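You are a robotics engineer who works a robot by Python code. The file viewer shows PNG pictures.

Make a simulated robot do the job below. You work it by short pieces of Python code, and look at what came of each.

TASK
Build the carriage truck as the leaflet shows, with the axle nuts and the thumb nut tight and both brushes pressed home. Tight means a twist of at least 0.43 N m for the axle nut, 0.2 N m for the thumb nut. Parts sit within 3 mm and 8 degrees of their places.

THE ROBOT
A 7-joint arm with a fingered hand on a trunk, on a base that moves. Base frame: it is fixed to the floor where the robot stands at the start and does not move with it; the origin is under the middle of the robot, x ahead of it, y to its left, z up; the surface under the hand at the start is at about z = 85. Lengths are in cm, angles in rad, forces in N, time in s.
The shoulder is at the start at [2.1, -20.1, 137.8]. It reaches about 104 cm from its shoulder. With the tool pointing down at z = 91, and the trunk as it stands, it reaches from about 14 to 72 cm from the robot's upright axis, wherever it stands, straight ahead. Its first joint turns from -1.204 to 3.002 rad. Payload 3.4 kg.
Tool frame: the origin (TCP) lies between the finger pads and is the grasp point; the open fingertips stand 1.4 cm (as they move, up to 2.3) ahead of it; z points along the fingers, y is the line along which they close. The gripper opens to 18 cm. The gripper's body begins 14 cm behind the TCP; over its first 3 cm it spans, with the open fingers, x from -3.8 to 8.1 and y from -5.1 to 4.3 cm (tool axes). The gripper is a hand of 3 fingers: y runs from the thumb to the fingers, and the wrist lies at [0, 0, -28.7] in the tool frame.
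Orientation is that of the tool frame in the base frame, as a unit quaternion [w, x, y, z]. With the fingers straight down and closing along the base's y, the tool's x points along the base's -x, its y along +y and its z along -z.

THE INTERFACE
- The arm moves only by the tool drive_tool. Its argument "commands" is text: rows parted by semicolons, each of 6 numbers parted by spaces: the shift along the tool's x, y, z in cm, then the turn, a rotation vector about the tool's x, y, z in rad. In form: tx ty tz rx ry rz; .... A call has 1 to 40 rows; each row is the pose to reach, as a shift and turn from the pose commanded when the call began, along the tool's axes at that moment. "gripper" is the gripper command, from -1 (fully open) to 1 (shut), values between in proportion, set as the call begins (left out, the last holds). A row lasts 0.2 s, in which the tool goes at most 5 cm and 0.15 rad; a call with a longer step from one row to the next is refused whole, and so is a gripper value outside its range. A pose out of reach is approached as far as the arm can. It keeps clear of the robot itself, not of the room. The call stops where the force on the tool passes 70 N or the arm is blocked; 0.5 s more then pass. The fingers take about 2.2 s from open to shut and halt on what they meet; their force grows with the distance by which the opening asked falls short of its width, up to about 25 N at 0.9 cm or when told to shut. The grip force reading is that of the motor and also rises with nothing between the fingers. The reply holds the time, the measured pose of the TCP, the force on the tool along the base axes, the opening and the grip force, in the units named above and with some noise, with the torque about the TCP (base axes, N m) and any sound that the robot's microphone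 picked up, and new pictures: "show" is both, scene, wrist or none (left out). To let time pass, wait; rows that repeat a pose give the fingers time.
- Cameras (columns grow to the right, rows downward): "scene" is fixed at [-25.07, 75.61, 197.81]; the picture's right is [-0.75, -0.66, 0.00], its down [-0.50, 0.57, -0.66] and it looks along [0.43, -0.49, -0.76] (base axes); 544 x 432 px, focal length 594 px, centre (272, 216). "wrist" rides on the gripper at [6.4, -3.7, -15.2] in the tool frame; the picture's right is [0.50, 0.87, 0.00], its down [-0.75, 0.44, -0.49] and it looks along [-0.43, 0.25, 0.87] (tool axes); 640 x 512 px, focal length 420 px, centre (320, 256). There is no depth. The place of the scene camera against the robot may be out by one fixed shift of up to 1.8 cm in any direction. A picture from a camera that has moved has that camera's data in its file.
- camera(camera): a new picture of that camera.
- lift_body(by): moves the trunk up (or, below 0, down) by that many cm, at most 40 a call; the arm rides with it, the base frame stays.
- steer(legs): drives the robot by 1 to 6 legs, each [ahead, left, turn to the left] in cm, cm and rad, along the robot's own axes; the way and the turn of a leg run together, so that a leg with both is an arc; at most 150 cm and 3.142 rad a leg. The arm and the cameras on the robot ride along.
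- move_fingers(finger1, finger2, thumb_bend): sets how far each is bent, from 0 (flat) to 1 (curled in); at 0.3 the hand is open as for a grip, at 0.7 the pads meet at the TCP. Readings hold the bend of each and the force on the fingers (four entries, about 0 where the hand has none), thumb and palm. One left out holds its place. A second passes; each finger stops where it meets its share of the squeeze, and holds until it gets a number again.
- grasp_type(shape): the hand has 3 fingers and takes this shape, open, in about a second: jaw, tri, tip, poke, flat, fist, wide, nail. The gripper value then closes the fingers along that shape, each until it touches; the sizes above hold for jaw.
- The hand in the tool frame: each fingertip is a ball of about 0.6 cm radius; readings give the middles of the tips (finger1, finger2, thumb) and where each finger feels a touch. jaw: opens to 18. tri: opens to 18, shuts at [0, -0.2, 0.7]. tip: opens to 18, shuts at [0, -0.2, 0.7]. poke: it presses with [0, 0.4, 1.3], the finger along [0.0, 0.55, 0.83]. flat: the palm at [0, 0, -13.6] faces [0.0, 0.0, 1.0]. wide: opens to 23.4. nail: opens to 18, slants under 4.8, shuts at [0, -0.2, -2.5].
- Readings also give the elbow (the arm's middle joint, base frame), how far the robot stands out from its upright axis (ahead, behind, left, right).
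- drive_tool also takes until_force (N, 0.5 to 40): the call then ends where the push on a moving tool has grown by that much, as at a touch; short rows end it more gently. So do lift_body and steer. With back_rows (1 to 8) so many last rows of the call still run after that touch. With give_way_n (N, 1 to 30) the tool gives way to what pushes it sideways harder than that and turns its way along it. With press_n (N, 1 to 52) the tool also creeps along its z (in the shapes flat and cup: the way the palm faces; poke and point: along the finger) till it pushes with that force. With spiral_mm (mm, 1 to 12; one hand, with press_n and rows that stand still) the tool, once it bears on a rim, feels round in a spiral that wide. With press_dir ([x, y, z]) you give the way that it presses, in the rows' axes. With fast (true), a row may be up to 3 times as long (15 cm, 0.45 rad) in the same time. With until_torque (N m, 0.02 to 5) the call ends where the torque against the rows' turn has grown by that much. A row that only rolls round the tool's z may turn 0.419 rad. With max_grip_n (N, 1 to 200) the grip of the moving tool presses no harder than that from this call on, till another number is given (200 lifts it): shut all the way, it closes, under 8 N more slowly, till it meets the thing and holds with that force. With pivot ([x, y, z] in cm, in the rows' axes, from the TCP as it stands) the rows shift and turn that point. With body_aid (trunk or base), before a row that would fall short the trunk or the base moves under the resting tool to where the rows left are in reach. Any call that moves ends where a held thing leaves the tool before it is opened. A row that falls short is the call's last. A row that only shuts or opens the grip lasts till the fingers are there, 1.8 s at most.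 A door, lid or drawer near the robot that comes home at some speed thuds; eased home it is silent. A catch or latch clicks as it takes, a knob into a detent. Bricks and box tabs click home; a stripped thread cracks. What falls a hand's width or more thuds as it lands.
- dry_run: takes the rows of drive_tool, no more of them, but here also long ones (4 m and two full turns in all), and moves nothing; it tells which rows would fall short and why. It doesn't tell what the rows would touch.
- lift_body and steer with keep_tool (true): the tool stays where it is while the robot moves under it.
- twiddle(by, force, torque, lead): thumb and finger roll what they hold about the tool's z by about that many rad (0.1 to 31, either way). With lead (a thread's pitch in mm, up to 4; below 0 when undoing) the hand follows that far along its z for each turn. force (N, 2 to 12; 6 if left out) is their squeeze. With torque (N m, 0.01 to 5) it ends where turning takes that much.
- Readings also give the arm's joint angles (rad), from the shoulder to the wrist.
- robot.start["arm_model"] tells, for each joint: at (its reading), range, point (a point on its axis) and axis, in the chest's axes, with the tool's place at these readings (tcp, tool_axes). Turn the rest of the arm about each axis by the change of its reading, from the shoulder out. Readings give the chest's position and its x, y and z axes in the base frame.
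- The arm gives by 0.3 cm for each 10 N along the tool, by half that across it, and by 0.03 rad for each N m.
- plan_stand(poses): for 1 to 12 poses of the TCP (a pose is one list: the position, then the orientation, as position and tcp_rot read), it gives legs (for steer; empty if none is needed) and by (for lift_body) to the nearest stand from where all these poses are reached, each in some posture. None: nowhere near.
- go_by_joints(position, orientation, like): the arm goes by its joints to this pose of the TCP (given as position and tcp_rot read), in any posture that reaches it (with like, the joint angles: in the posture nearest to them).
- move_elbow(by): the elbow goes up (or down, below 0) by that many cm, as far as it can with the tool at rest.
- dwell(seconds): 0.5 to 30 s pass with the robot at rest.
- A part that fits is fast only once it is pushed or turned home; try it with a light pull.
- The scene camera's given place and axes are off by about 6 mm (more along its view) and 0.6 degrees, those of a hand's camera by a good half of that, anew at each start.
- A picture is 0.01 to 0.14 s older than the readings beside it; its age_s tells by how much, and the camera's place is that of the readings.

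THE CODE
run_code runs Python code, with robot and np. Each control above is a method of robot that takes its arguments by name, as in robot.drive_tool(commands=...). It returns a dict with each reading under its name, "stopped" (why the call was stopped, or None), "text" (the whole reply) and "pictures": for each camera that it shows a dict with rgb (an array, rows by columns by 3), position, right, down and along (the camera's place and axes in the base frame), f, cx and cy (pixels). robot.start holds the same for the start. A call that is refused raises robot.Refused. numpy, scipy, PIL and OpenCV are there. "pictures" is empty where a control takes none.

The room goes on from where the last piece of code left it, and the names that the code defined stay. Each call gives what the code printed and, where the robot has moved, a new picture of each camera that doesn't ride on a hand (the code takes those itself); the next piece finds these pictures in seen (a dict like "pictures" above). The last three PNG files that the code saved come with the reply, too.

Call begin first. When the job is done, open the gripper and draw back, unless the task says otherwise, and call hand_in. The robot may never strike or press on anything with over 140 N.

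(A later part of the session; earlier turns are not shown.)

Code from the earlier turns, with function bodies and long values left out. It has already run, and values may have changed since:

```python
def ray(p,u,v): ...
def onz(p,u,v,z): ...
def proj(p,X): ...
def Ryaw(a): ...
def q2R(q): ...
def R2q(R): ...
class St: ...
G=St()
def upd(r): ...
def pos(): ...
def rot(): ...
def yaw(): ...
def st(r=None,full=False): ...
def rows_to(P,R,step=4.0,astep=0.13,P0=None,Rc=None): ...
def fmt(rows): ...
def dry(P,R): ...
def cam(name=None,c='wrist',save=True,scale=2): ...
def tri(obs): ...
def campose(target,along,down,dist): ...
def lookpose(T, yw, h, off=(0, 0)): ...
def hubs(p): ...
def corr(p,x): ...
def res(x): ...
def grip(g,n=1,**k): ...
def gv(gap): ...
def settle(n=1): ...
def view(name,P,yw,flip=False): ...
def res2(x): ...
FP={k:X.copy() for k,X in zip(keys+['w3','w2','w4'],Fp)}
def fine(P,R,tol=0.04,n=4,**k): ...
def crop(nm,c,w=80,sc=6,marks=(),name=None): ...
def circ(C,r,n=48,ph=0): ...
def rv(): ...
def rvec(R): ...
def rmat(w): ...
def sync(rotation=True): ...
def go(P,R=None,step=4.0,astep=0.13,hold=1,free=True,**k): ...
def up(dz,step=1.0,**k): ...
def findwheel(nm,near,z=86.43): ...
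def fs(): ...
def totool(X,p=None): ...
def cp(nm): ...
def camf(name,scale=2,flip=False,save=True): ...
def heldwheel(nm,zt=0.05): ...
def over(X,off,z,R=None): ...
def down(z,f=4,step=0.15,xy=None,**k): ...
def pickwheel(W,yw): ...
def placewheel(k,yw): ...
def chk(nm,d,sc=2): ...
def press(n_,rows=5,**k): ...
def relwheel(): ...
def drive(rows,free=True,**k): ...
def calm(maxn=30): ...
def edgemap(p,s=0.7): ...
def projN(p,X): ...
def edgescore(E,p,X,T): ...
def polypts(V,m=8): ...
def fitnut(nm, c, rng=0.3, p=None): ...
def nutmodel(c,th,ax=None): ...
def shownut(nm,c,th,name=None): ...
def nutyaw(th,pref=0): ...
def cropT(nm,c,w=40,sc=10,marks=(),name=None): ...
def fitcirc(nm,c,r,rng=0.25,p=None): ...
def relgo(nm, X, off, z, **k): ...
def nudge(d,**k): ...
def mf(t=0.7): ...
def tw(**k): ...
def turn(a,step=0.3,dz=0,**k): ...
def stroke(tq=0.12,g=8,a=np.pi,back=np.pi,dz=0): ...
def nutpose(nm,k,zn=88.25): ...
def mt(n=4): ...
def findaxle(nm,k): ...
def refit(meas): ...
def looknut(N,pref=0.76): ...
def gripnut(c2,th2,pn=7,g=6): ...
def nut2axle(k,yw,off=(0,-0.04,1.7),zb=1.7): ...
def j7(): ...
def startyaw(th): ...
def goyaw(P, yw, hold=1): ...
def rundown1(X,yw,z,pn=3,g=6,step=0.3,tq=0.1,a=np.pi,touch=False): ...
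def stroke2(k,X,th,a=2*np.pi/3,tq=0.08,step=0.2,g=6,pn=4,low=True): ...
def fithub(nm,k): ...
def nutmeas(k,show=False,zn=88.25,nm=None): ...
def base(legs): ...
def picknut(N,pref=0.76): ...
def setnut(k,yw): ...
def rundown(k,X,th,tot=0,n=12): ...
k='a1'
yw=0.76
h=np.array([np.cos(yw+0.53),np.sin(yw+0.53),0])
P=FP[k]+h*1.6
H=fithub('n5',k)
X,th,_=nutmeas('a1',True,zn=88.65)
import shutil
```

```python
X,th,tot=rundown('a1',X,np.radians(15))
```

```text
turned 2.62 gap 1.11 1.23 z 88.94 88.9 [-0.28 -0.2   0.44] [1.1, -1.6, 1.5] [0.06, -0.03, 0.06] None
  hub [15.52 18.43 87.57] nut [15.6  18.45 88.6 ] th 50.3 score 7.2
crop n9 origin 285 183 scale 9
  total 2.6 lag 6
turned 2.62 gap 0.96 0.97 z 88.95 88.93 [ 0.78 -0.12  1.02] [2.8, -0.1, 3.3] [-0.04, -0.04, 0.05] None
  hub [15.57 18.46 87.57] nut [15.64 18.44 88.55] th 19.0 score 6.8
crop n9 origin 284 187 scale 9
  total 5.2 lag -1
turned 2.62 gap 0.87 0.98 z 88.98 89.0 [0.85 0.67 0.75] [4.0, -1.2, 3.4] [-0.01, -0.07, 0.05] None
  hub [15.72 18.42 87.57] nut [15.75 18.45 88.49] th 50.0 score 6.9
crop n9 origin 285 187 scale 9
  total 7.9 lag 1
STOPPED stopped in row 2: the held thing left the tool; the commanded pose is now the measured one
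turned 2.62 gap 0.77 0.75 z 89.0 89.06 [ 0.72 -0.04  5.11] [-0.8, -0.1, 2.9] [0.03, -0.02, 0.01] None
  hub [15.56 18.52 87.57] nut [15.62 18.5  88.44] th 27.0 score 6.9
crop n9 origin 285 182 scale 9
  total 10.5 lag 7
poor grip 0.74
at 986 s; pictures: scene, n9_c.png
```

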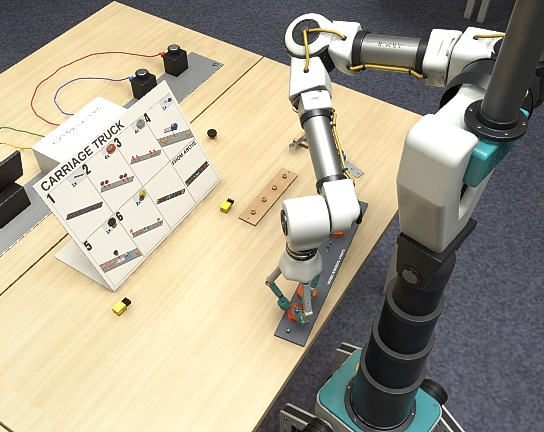

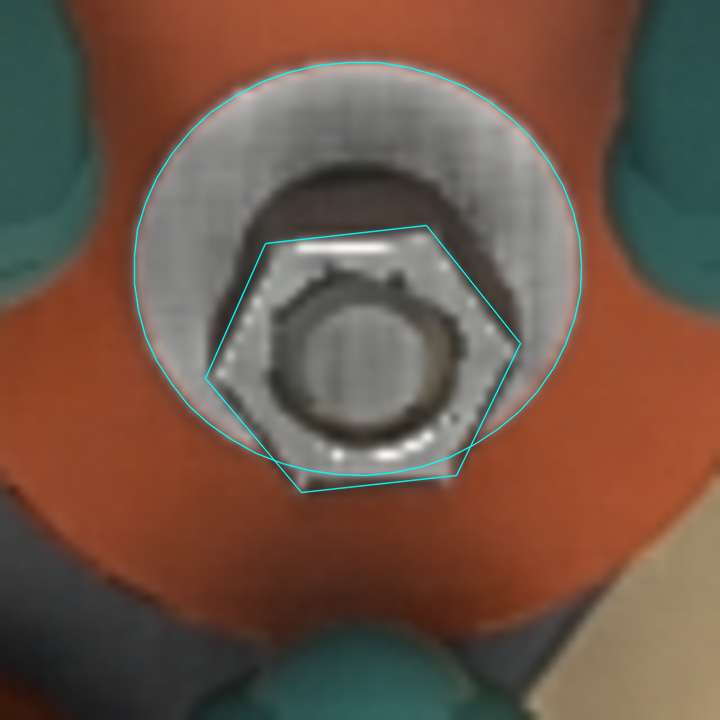

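```python
st(); print(G.r['joint angles'],G.r['elbow']); X,th,_=nutmeas('a1',True,zn=88.45)
def stroke2(k,X,th,a=2*np.pi/3,tq=0.08,step=0.2,g=6,pn=4,low=True):
    yw=nutyaw(th,yaw()+j7()+1.05)
    goyaw([X[0],X[1],89.3],yw)
    grip(gv(2.1),1); go([X[0],X[1],89.0],None,step=0.3)
    if low: drive([np.zeros(6)]*5,press_n=5)
    drive([np.zeros(6)]*4,gripper=1,max_grip_n=g,**(dict(press_n=5) if low else {})); gap=G.r['finger_gap']; z0=pos()[2]; F0=np.array(G.r.get('mean force'))
    rr=np.mean(np.linalg.norm(np.array(G.r['fingertips'])[:,:2],axis=1)); ff=np.array(G.r['finger forces'])[[0,1,4]]
    if rr<0.78 or ff.min()<1.5: print('poor grip',gap); fs(); camf('n12'); d=None; s='poor'
    else:
        if np.linalg.norm(F0[:2])>2: nudge(np.r_[F0[:2]*0.015,0])
        d=turn(a,step=step,until_torque=tq,press_n=pn); s=G.r['stopped']
        print('turned %.2f'%d,'r %.2f'%rr,ff,'z',z0,G.r['position'][2],F0,G.r['wrist_force'],G.r['wrist_torque'],s)
    grip(gv(2.8),2); nudge([0,0,89.5-pos()[2]]); return d,s
X,th,tot=rundown('a1',X,th,tot)
```

```text
t 985.5 p [15.65, 18.47, 89.37] yaw 2.050 z [0.003, -0.007, -1.0] F [0.2, 0.4, 0.0] T [0.0, 0.0, 0.03] gap 2.79 gf 0.0 stop None
[1.459, -0.18, -2.122, 2.218, 1.143, -1.237, -1.121] [35.78, -8.73, 131.18]
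  hub [15.58 18.52 87.57] nut [15.57 18.52 88.45] th 27.1 score 9.4
crop n9 origin 284 181 scale 9
turned 2.62 r 1.06 [4.8 6.  7.7] z 88.91 88.76 [0.94 0.34 4.98] [2.2, -2.0, 5.7] [-0.03, -0.04, 0.05] None
  hub [15.56 18.41 87.57] nut [15.62 18.43 88.39] th 55.5 score 6.6
crop n9 origin 285 183 scale 9
  total 13.1 lag -2
turned 2.62 r 1.05 [8.4 4.  4.9] z 88.94 88.91 [-0.29 -1.49  5.27] [3.3, 2.2, 4.1] [0.04, -0.06, 0.04] None
  hub [15.72 18.46 87.57] nut [15.77 18.43 88.34] th 26.4 score 6.4
crop n9 origin 287 186 scale 9
  total 15.7 lag 1
turned 2.62 r 1.07 [8.6 9.3 7.6] z 88.87 88.89 [0.64 0.28 5.13] [0.1, 2.4, 3.2] [0.04, 0.01, 0.05] None
  hub [15.55 18.52 87.57] nut [15.62 18.53 88.29] th 0.0 score 6.5
crop n9 origin 288 184 scale 9
  total 18.3 lag 3
turned 2.61 r 1.05 [8.6 7.5 8.4] z 88.85 88.97 [0.48 0.61 4.09] [1.8, -1.5, 3.9] [0.01, -0.05, 0.03] None
  hub [15.56 18.48 87.57] nut [15.61 18.5  88.25] th 28.3 score 5.6
crop n9 origin 286 183 scale 9
  total 20.9 lag -2
turned 2.62 r 1.03 [8.7 7.9 7.7] z 88.92 88.92 [0.18 0.42 4.73] [-0.9, -0.2, 4.7] [-0.02, 0.02, 0.05] None
  hub [15.52 18.41 87.57] nut [15.6  18.4  88.25] th 58.7 score 6.2
crop n9 origin 286 180 scale 9
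  total 23.6 lag 1
turned 1.71 r 1.05 [8.5 8.4 7.7] z 88.92 88.94 [0.16 0.27 4.62] [-0.7, 0.4, 0.4] [-0.01, 0.01, 0.1] stopped in row 15: the torque grew by the amount asked; the commanded pose is now the measured one
  hub [15.71 18.53 87.57] nut [15.77 18.49 88.25] th 41.6 score 5.9
crop n9 origin 285 179 scale 9
  total 25.3 lag 21
at 1071 s; pictures: scene, n9_c.png
```

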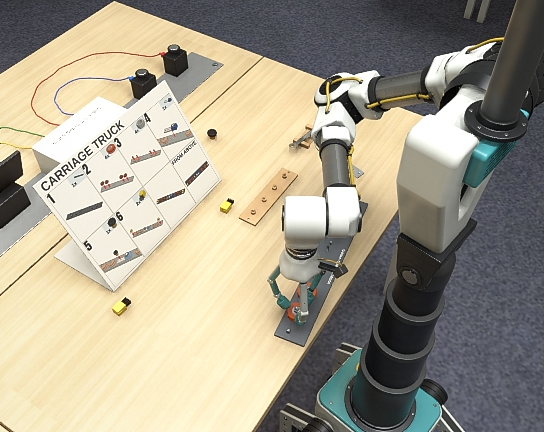

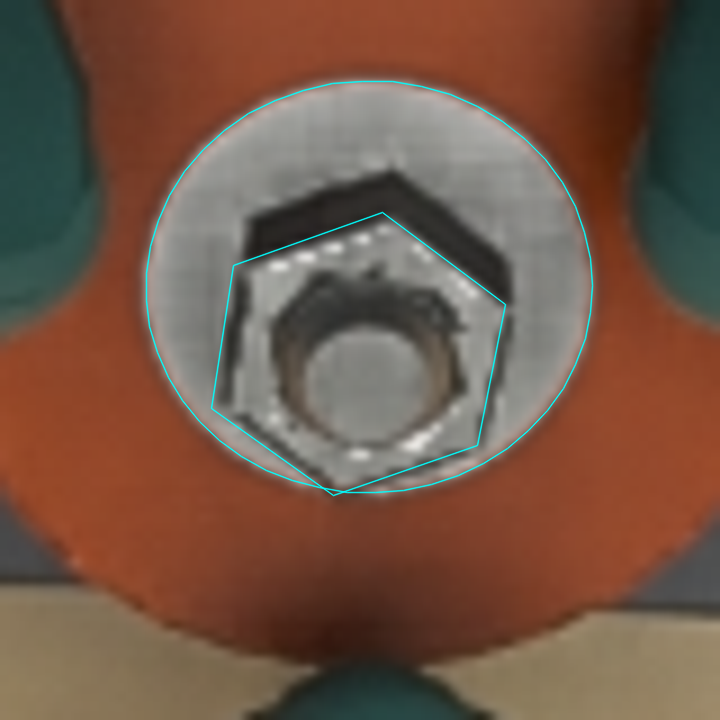

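```python
up(4,step=1.5); goyaw([G.cP[0],G.cP[1],95],0.3); go([30,6,98],0.3); upd(robot.grasp_type(shape='jaw'))
go([45,-24,98],-0.53); view('s0',[48,-28.5,94],-0.53); view('s1',[50.5,-26,94],-2.1); view('s2',[52,-29,94],1.6)
```

```text
t 1081.4 p [48.24, -28.47, 94.01] yaw -0.524 z [-0.001, 0.002, -1.0] F [0.2, 0.9, -0.3] T [0.02, 0.01, -0.01] gap 18.0 gf 0.3 stop None
  j [1.264, 1.056, -1.578, 1.977, 1.312, -1.381, -0.105]
t 1085.2 p [50.45, -25.84, 93.84] yaw -2.099 z [-0.001, -0.005, -1.0] F [0.4, -0.1, 0.3] T [0.03, 0.02, 0.01] gap 18.0 gf 0.2 stop None
  j [1.201, 0.962, -1.487, 1.906, 1.288, -1.44, 1.478]
t 1090.2 p [51.65, -28.25, 93.79] yaw 2.217 z [-0.002, 0.001, -1.0] F [-0.5, 0.1, 0.6] T [0.0, -0.04, 0.0] gap 18.0 gf 0.0 stop None
  j [0.529, 0.541, -0.428, 1.792, 0.744, -2.014, 3.023]
at 1090 s; pictures: scene, s0.png, s1.png, s2.png
```

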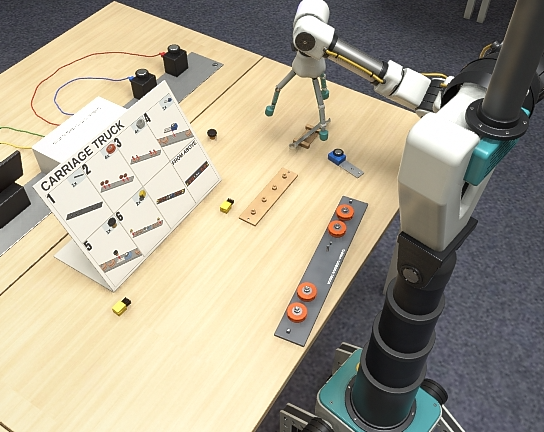

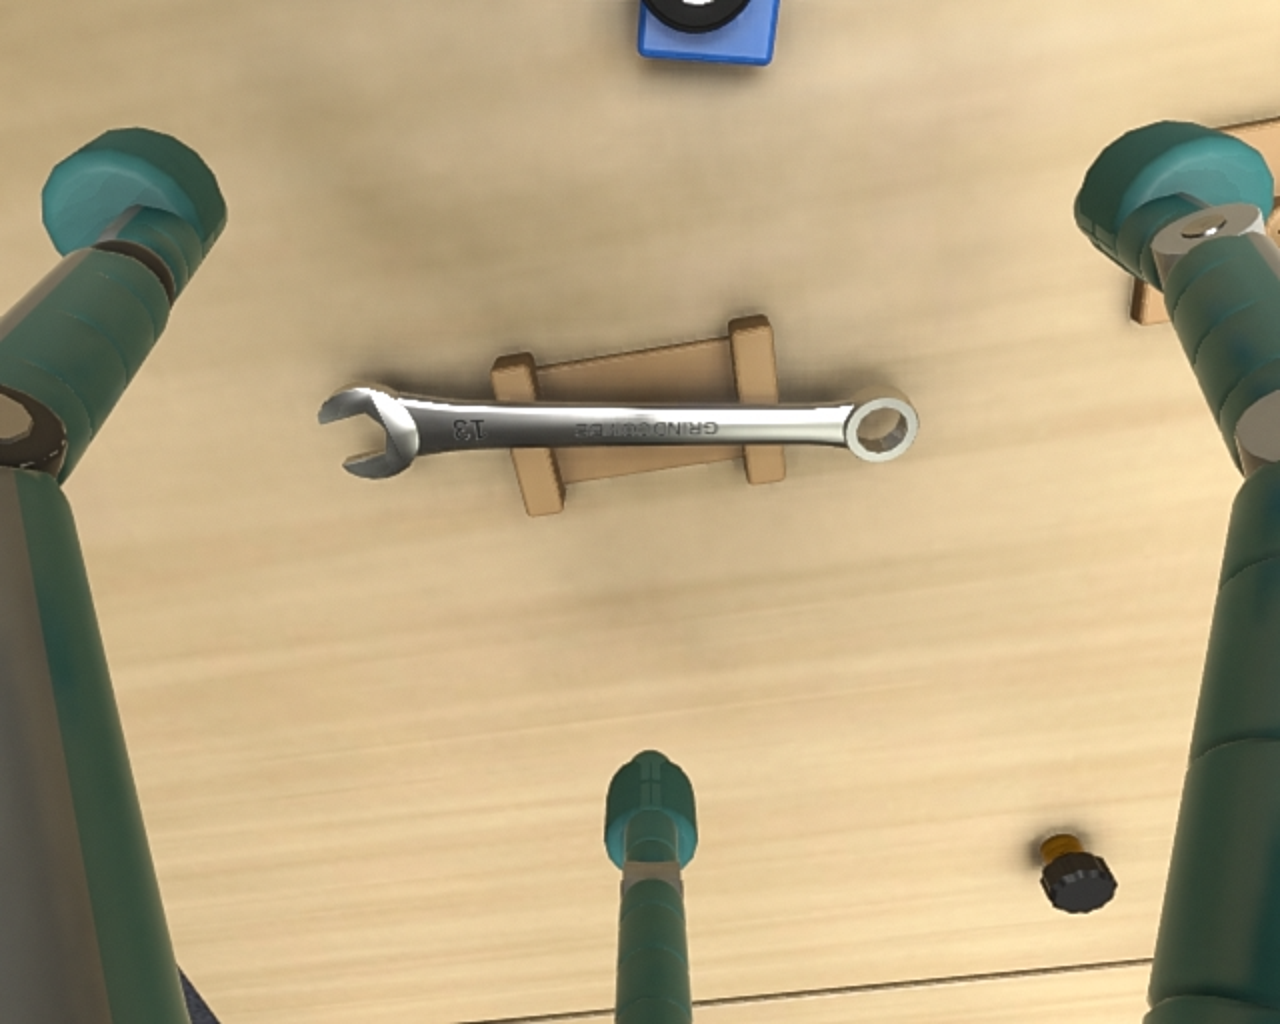

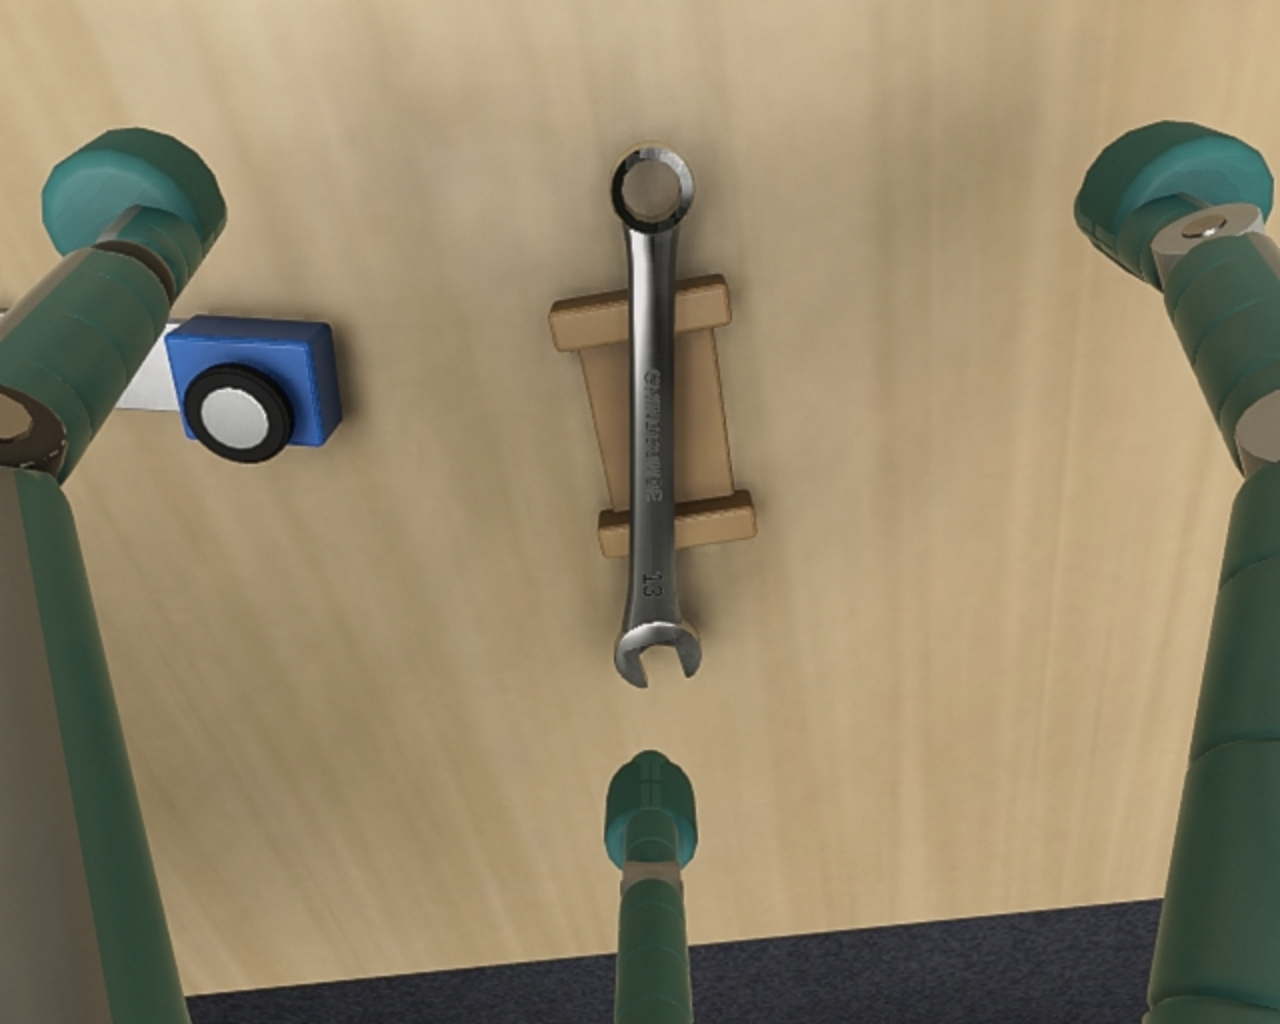

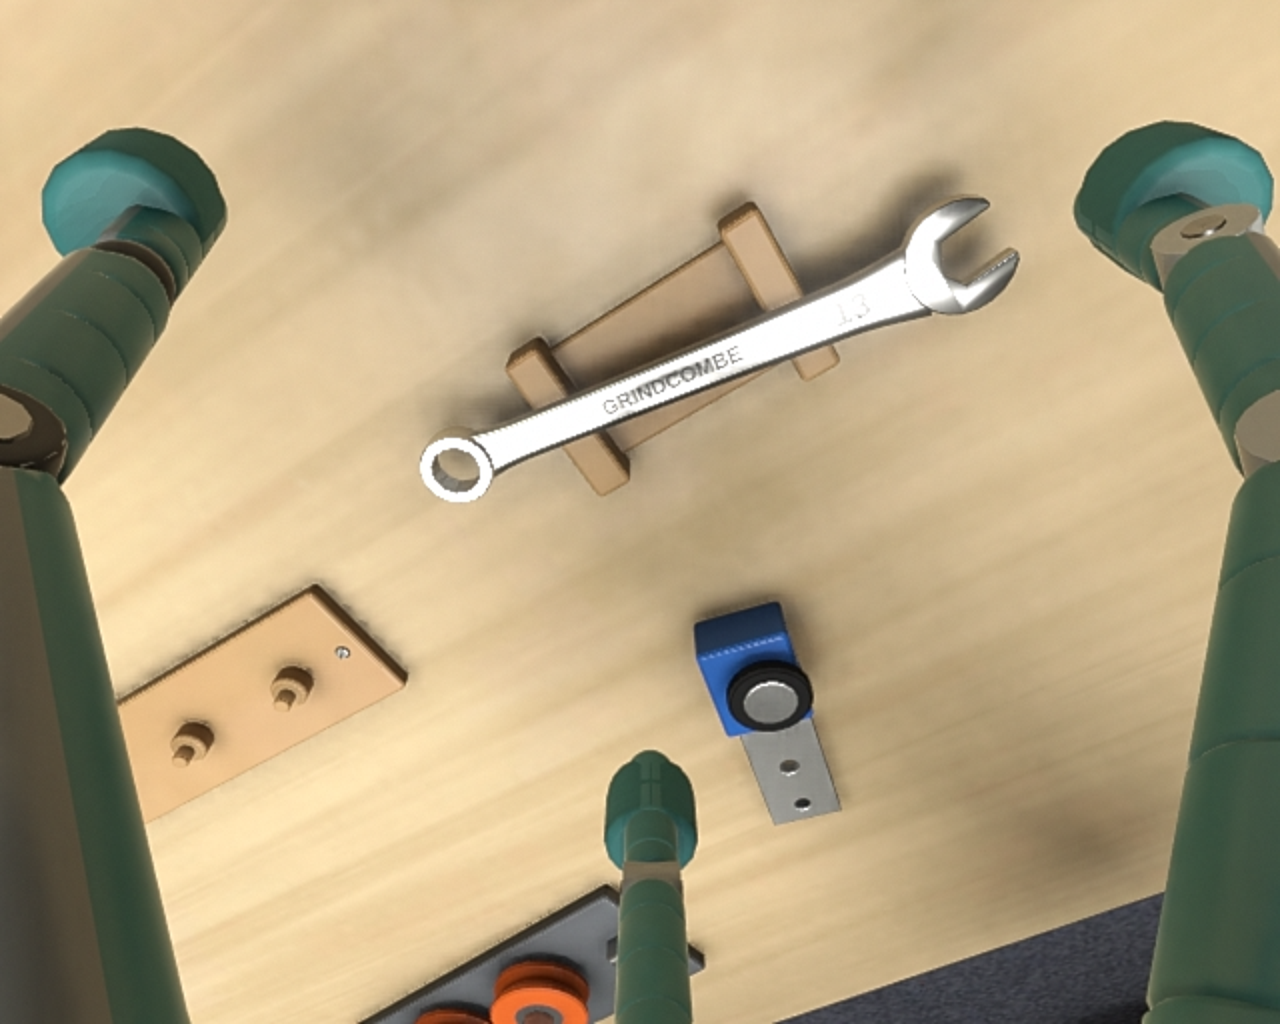

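```python
print(G.r['elbow']); sync(); up(4,step=2); turn(-3.0,step=0.3); go([48,-28,98],-0.53); print(G.r['joint angles'],G.r['elbow'])
SP=dict(ring=dict(s0=(881,430),s1=(651,190),s2=(456,469)),
 jawA=dict(s0=(320,420),s1=(644,686),s2=(989,204)), jawB=dict(s0=(344,465),s1=(690,677),s2=(1016,255)),
 standA1=dict(s0=(733,327),s1=(551,317),s2=(603,494)),standA2=dict(s0=(783,480),s1=(727,284),s2=(509,364)),
 standB1=dict(s0=(494,370),s1=(605,556),s2=(837,362)),standB2=dict(s0=(563,512),s1=(754,505),s2=(721,224)),
 n13=dict(s0=(469,429),s1=(653,585),s2=(852,311)),G=dict(s0=(712,429),s1=(652,377),s2=(610,407)),
 lens=dict(s1=(235,418),s2=(769,703)))
for k,o in SP.items(): print(k,*tri([(cp(nm),u/2,v/2) for nm,(u,v) in o.items()]))
crop('s1',(325,95),w=30,sc=14); crop('s0',(185,216),w=36,sc=12);crop('s2',(228,234),w=30,sc=14)
```

```text
[18.41, -36.83, 109.79]
[0.874, 0.991, -1.011, 2.019, 1.211, -1.681, -0.148] [17.67, -49.04, 123.72]
ring [ 50.54 -21.75  87.17] [0.04, 0.05, 0.02]
jawA [ 50.77 -38.3   85.89] [0.06, 0.67, 0.71]
jawB [ 51.24 -37.11  88.05] [0.06, 0.67, 0.7]
standA1 [ 47.77 -25.46  86.19] [0.6, 0.28, 0.35]
standA2 [ 52.58 -24.33  86.29] [0.08, 0.06, 0.09]
standB1 [ 49.02 -32.91  86.37] [0.05, 0.01, 0.04]
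standB2 [ 53.75 -31.19  86.21] [0.08, 0.06, 0.07]
n13 [ 50.54 -33.63  87.05] [0.02, 0.04, 0.05]
G [ 50.54 -26.63  87.08] [0.04, 0.03, 0.04]
lens [ 39.18 -27.37  87.96] [0.01, 0.01]
crop s1 origin 295 65 scale 14
crop s0 origin 149 180 scale 12
crop s2 origin 198 204 scale 14
at 1095 s; pictures: scene, s1_c.png, s0_c.png, s2_c.png
```

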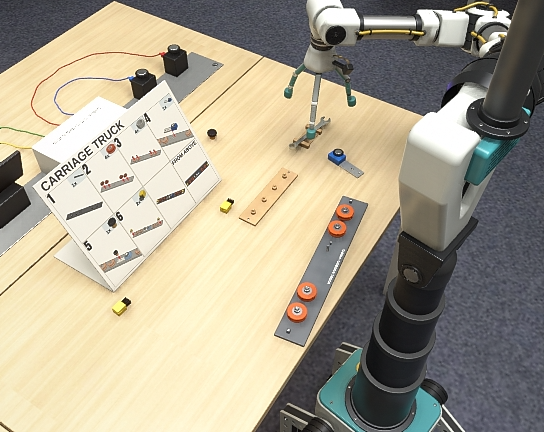

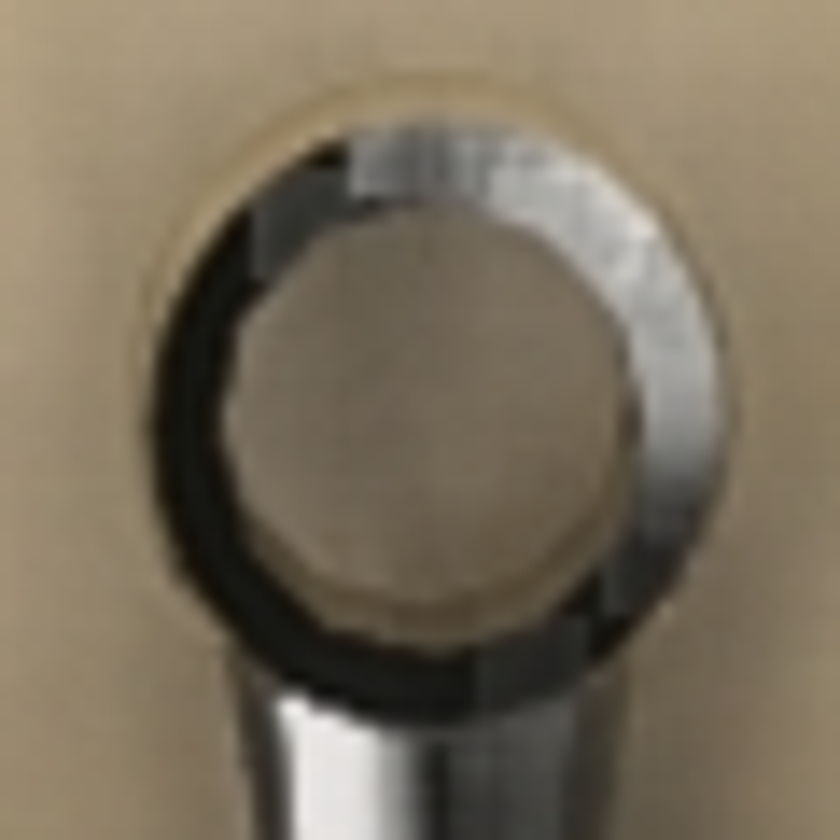

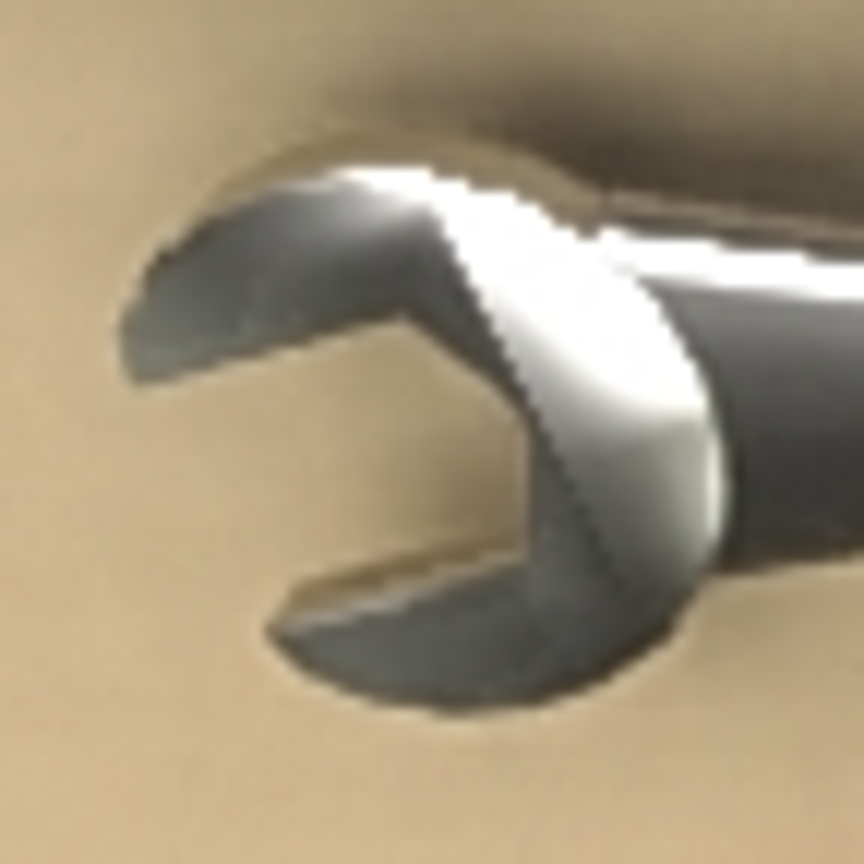

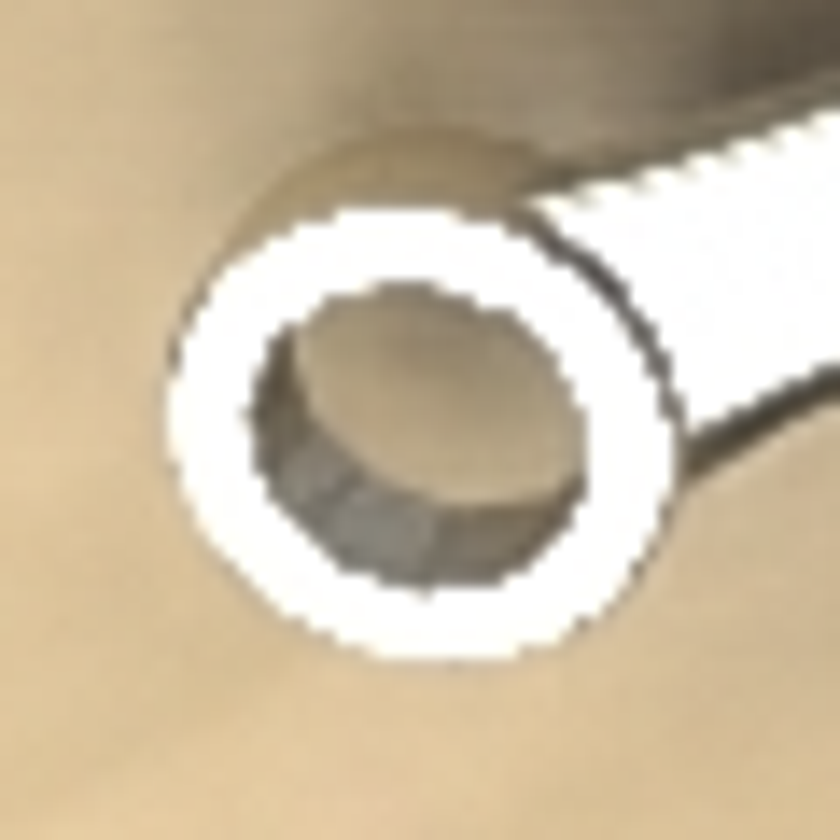

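```python
p=cp('s0'); zt=87.12
J=np.array([onz(p,149+u/12,180+v/12,zt) for u,v in [(135,383),(403,317),(530,420),(533,562),(275,640)]]); print(J)
d1=J[0]-J[1]; d2=J[4]-J[3]; print(np.degrees(np.arctan2(d1[1],d1[0])),np.degrees(np.arctan2(d2[1],d2[0])))
dj=d1/np.linalg.norm(d1)+d2/np.linalg.norm(d2); dj/=np.linalg.norm(dj); nj=np.array([-dj[1],dj[0],0]); print('width',(J[3]+J[4]-J[0]-J[1])@nj/2, 'len',(J[0]-J[2])@dj,(J[1]-J[2])@dj)
for u,v in [(640,404),(640,447),(800,405),(800,444),(500,403),(500,449)]: print(onz(p,u/2,v/2,86.9))
crop('s1',(328,325),w=30,sc=14,marks=[J]); crop('s2',(480,128),w=40,sc=10,marks=[J])
```

```text
[[ 50.35 -37.86  87.12]
 [ 50.01 -36.52  87.12]
 [ 50.55 -35.99  87.12]
 [ 51.3  -36.1   87.12]
 [ 51.72 -37.43  87.12]]
-75.968842932434 -72.56856778216326
width 1.3974348721508054 len 1.7368166456206955 0.35612738306723785
[ 49.87 -28.68  86.9 ]
[ 51.22 -28.69  86.9 ]
[ 49.92 -24.1   86.9 ]
[ 51.15 -23.99  86.9 ]
[ 49.82 -32.68  86.9 ]
[ 51.27 -32.81  86.9 ]
crop s1 origin 298 295 scale 14
crop s2 origin 440 88 scale 10
at 1095 s; pictures: s1_c.png, s2_c.png
```

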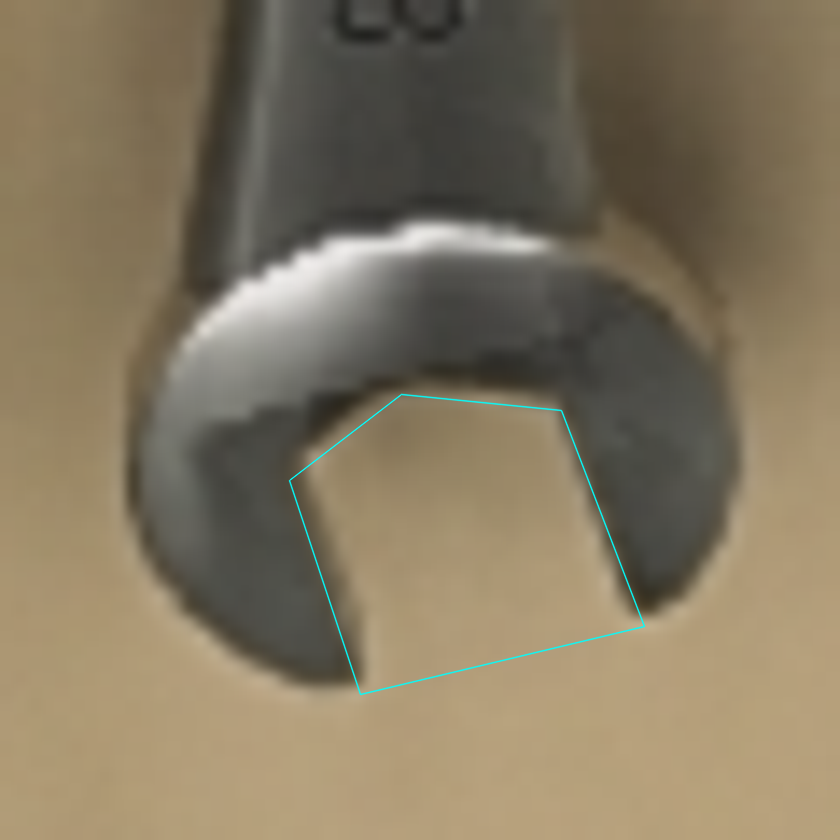

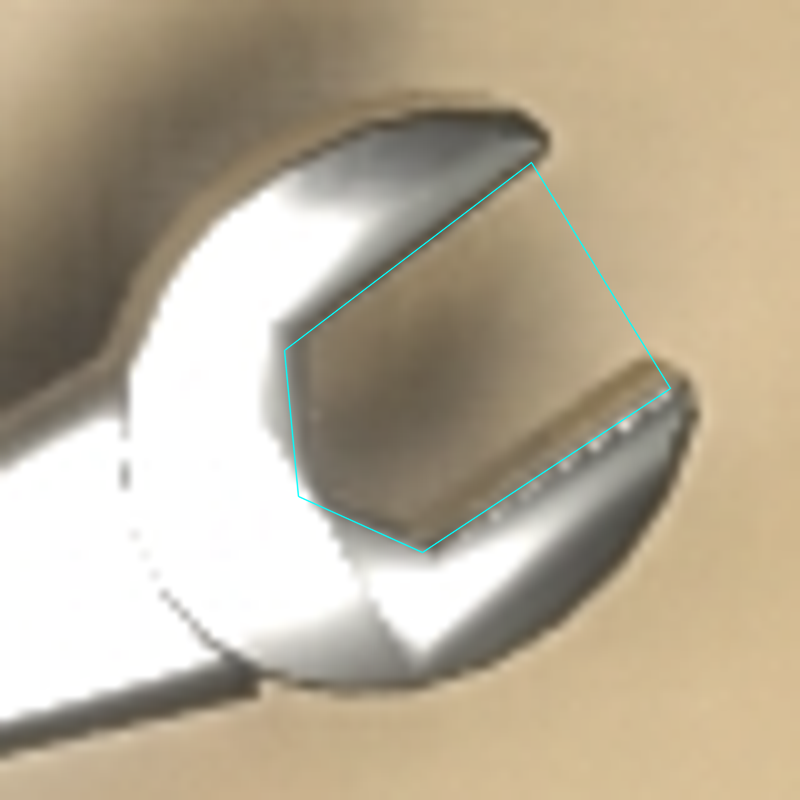

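```python
J0=J.copy()
go([51.05,-28.2,93],-np.pi/2,gripper=gv(3.4)); go([51.05,-28.2,89.3],-np.pi/2,step=1); settle(); st(); fs(); camf('s3')
crop('s3',[50.55,-28.2,86.9],w=110,sc=4,marks=[np.array([[49.87,-32,86.9],[51.22,-32,86.9],[51.22,-24,86.9],[49.87,-24,86.9]]),J])
```

```text
t 1099.8 p [50.94, -28.06, 89.32] yaw -1.571 z [0.0, 0.003, -1.0] F [-0.8, 0.2, -0.1] T [0.02, 0.0, 0.0] gap 3.35 gf 0.0 stop None
   tips [[2.08, 1.24, 0.78], [-2.05, 1.22, 0.73], [0.0, -2.38, 0.68]] ff [0.0, 0.0, 0.1, 0.0, 0.0, 0.0] gap 3.35 gf 0.0 {'mean force': [-0.05, -0.37, 0.23]}
crop s3 origin 206 95 scale 4
at 1100 s; pictures: scene, s3.png, s3_c.png
```

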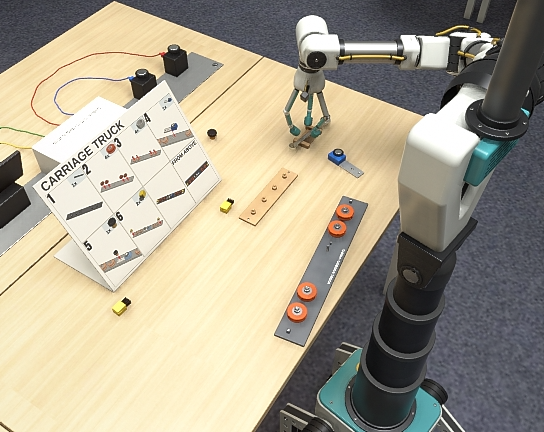

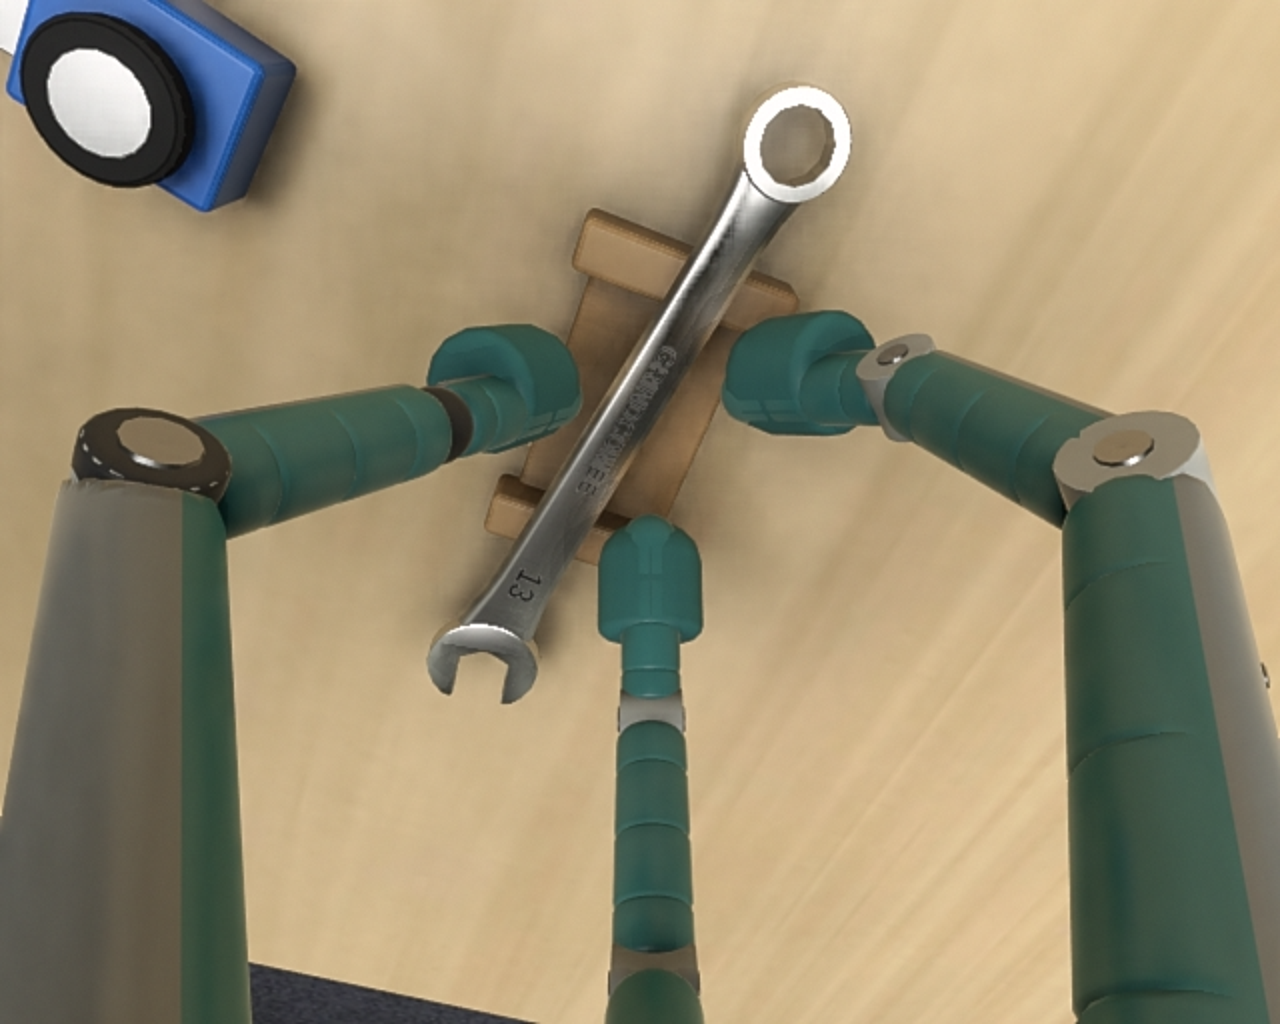

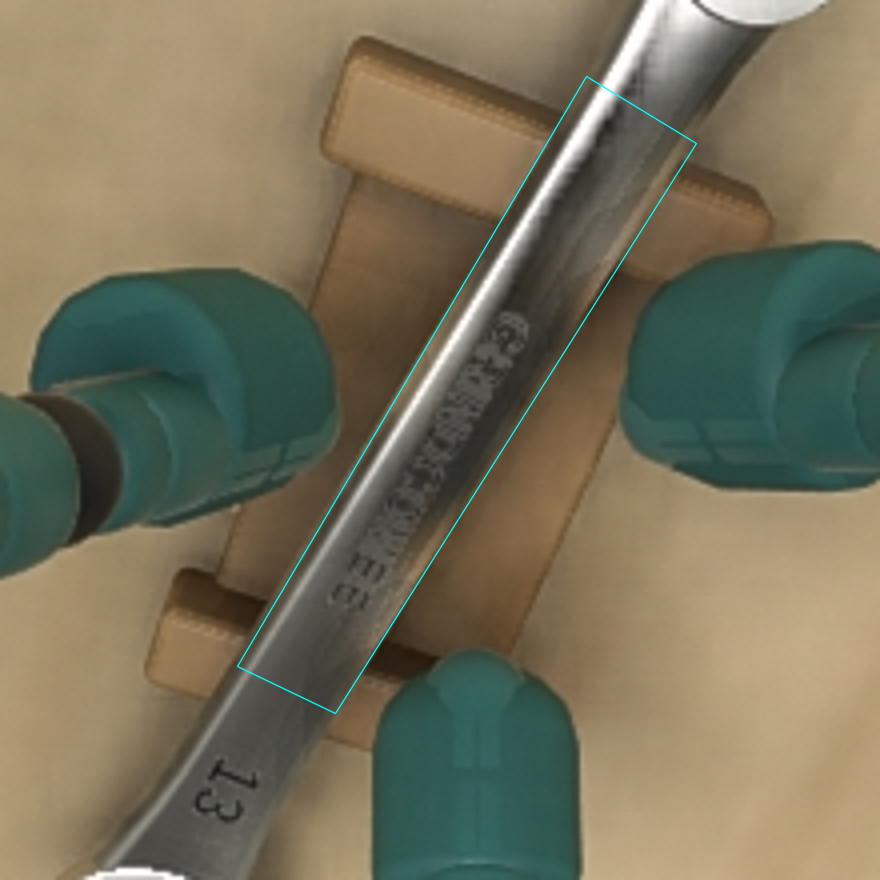

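```python
down(87.35,f=3,step=0.2,xy=[51.02,-28.2]); camf('s4',save=False)
grip(1,3,max_grip_n=10); st(); fs(); camf('s5')
```

```text
t 1102.2 p [50.96, -28.17, 87.31] yaw -1.571 z [0.001, 0.004, -1.0] F [-0.1, -0.4, 2.1] T [0.06, -0.03, -0.02] gap 3.33 gf 0.0 stop None
t 1103.8 p [51.06, -28.24, 87.31] yaw -1.571 z [0.0, 0.003, -1.0] F [0.3, -0.5, 0.8] T [0.01, 0.04, 0.0] gap 1.55 gf 9.7 stop None
   tips [[0.6, 0.53, 0.49], [-0.43, 0.6, 0.49], [-0.06, -1.49, 0.76]] ff [6.9, 8.1, 0.0, 0.0, 11.2, 0.0] gap 1.55 gf 9.7 {'mean force': [0.08, -0.25, 0.38], 'touch': [[0.43, 0.34, 0.58], [-0.32, 0.29, 0.61], [-0.03, -1.09, 0.64]]}
at 1104 s; pictures: scene, s5.png
```

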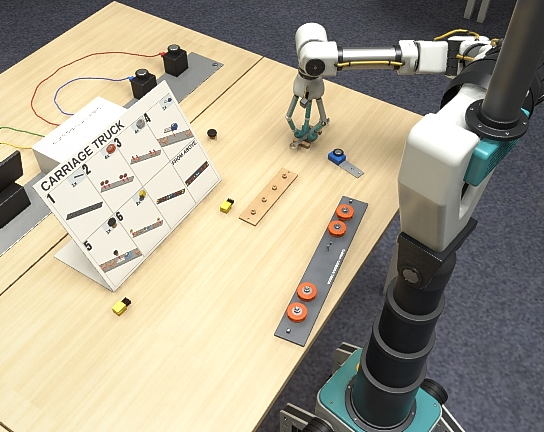

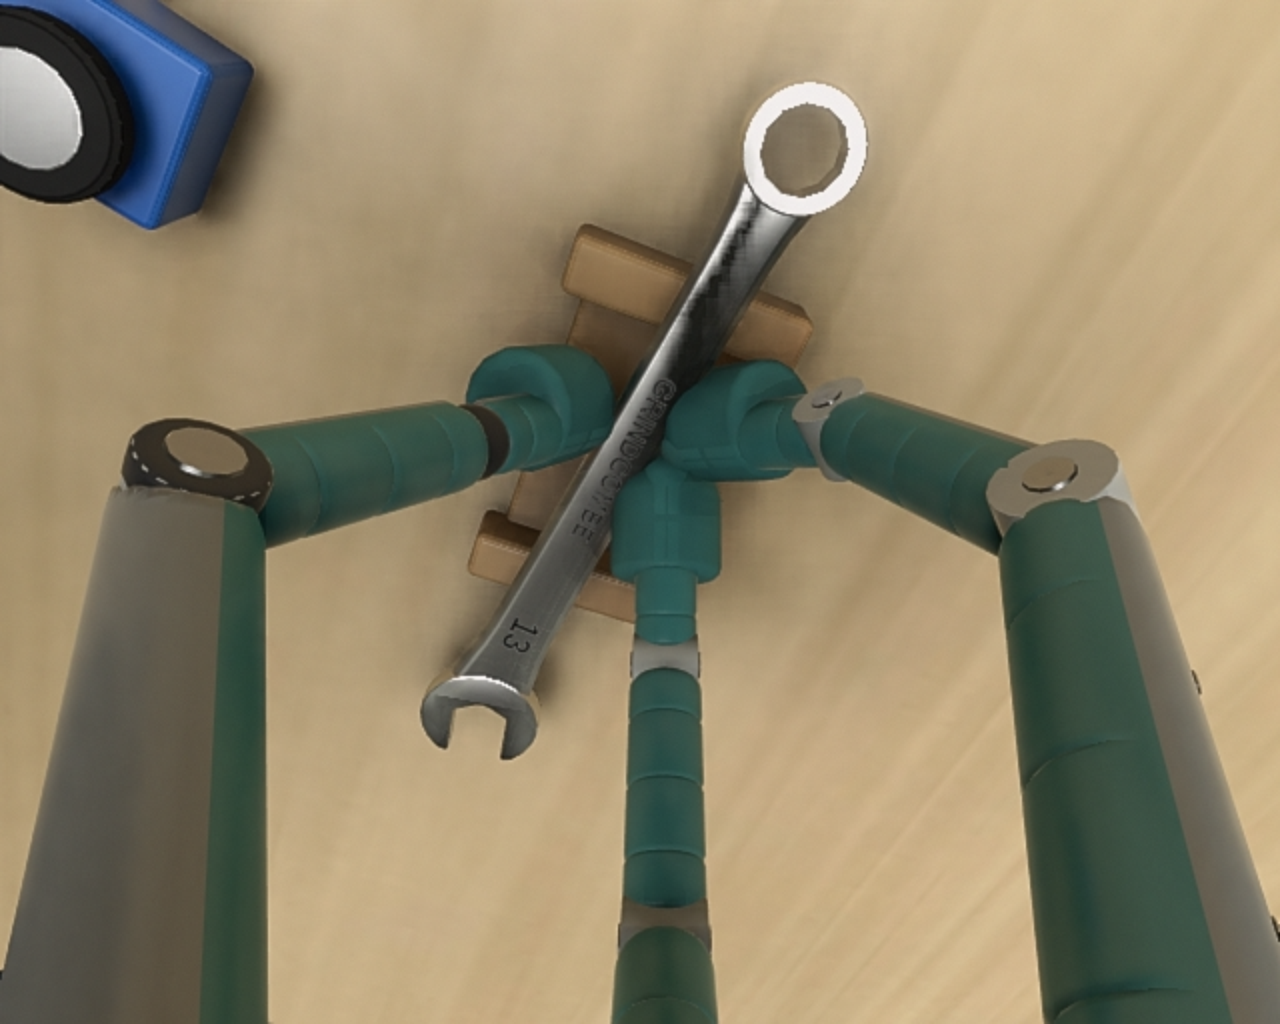

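```python
drive([[0,0,-0.2*i,0,0,0] for i in range(1,7)]); settle(3); st(); fs(); camf('s6')
```

```text
t 1106.9 p [51.05, -28.12, 88.45] yaw -1.571 z [0.0, 0.003, -1.0] F [-0.2, -0.3, -0.2] T [-0.01, 0.04, 0.02] gap 1.43 gf 9.8 stop None
   tips [[0.49, 0.5, 0.45], [-0.41, 0.56, 0.58], [0.0, -1.59, 0.79]] ff [8.5, 9.1, 0.0, 0.0, 11.3, 0.0] gap 1.43 gf 9.8 {'mean force': [0.12, 0.05, -0.74], 'touch': [[0.33, 0.23, 0.49], [-0.16, 0.22, 0.58], [-0.01, -1.15, 0.72]]}
at 1107 s; pictures: scene, s6.png
```

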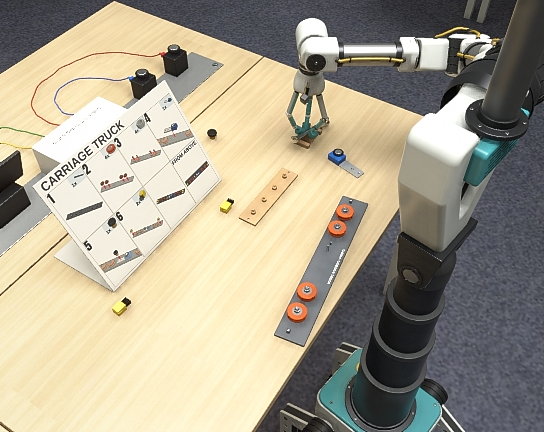

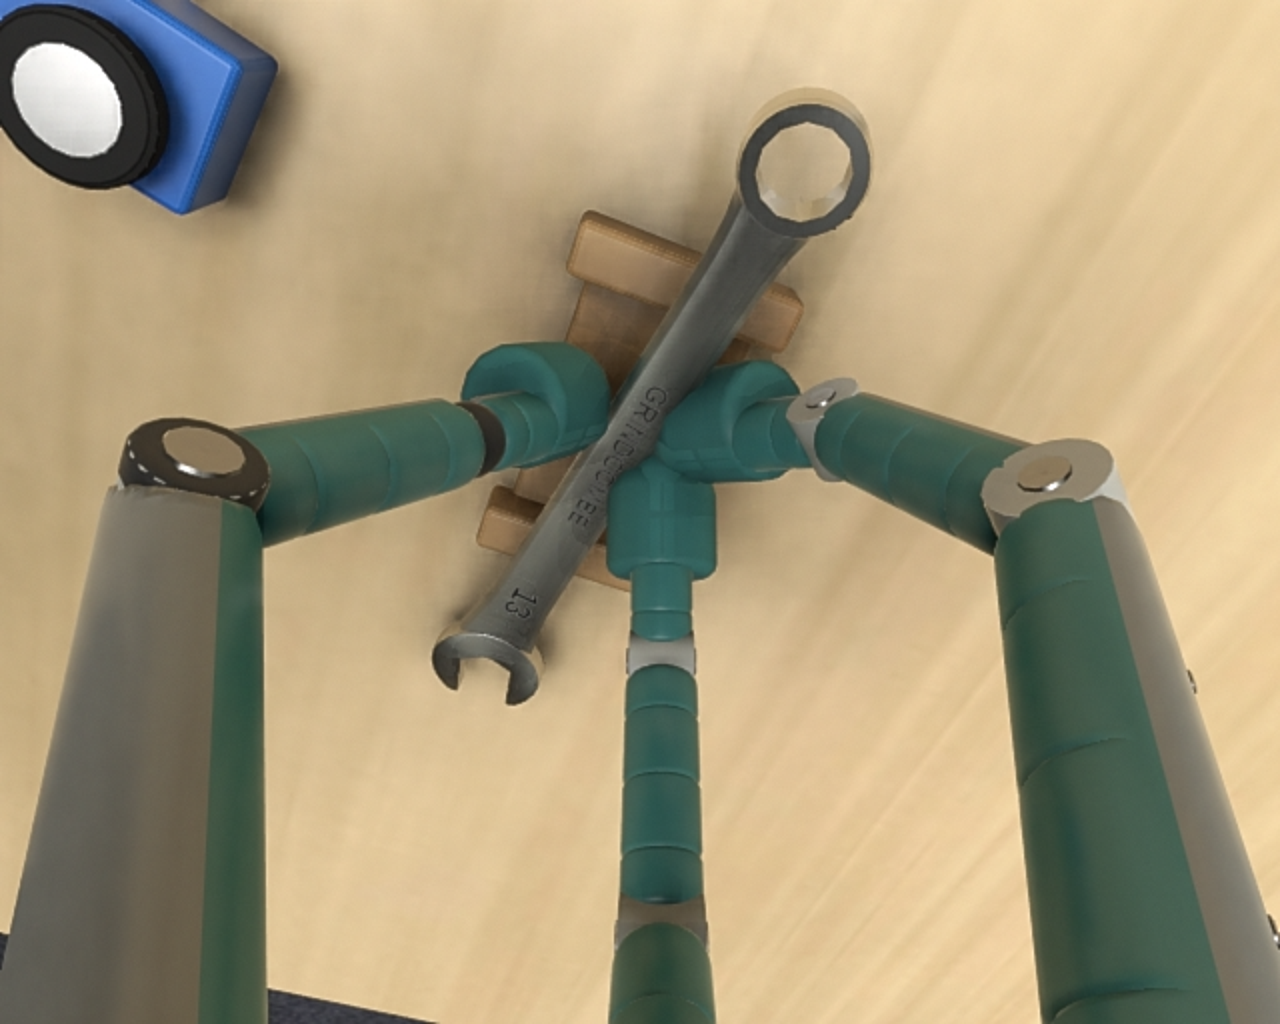

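```python
go([G.cP[0],G.cP[1],87.85],None,step=0.2); st(); 
go(G.cP+[0,2.4,0],None,step=0.25,until_force=3); st(); fs(); camf('s6')
down(87.3,f=2,step=0.1); grip(gv(2.8),2); st(); up(3,step=0.7); go([50.6,-22,91],-np.pi/2,gripper=gv(8)); settle(); camf('s7')
```

```text
t 1108.1 p [51.15, -28.2, 87.85] yaw -1.571 z [0.0, 0.003, -1.0] F [0.0, -0.6, -0.8] T [-0.02, 0.0, -0.01] gap 1.44 gf 9.6 stop None
t 1110.6 p [50.99, -25.64, 87.92] yaw -1.571 z [0.001, 0.004, -1.0] F [1.1, -0.7, -1.0] T [-0.02, -0.03, 0.01] gap 1.43 gf 10.0 stop None
   tips [[0.49, 0.5, 0.45], [-0.41, 0.56, 0.58], [0.0, -1.59, 0.79]] ff [8.0, 9.8, 0.0, 0.0, 12.4, 0.0] gap 1.43 gf 10.0 {'touch': [[0.43, 0.22, 0.4], [-0.29, 0.17, 0.56], [0.01, -1.35, 0.66]]}
STOPPED stopped in row 4: the force on the tool changed by as much as was asked; the commanded pose now lies on the row's line, as far along as the tool got
t 1111.8 p [51.06, -25.94, 87.94] yaw -1.571 z [0.0, 0.003, -1.0] F [-0.1, 0.5, 1.4] T [0.0, 0.04, 0.0] gap 1.43 gf 10.0 stop stopped in row 4: the force on the tool changed by as much as was asked; the commanded pose now lies on the row's line, as far along as the tool got
t 1113.4 p [51.03, -25.89, 87.92] yaw -1.571 z [0.0, 0.003, -1.0] F [-0.1, -0.6, 0.4] T [-0.02, 0.03, 0.0] gap 3.3 gf 0.0 stop None
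at 1116 s; pictures: scene, s6.png, s7.png
```

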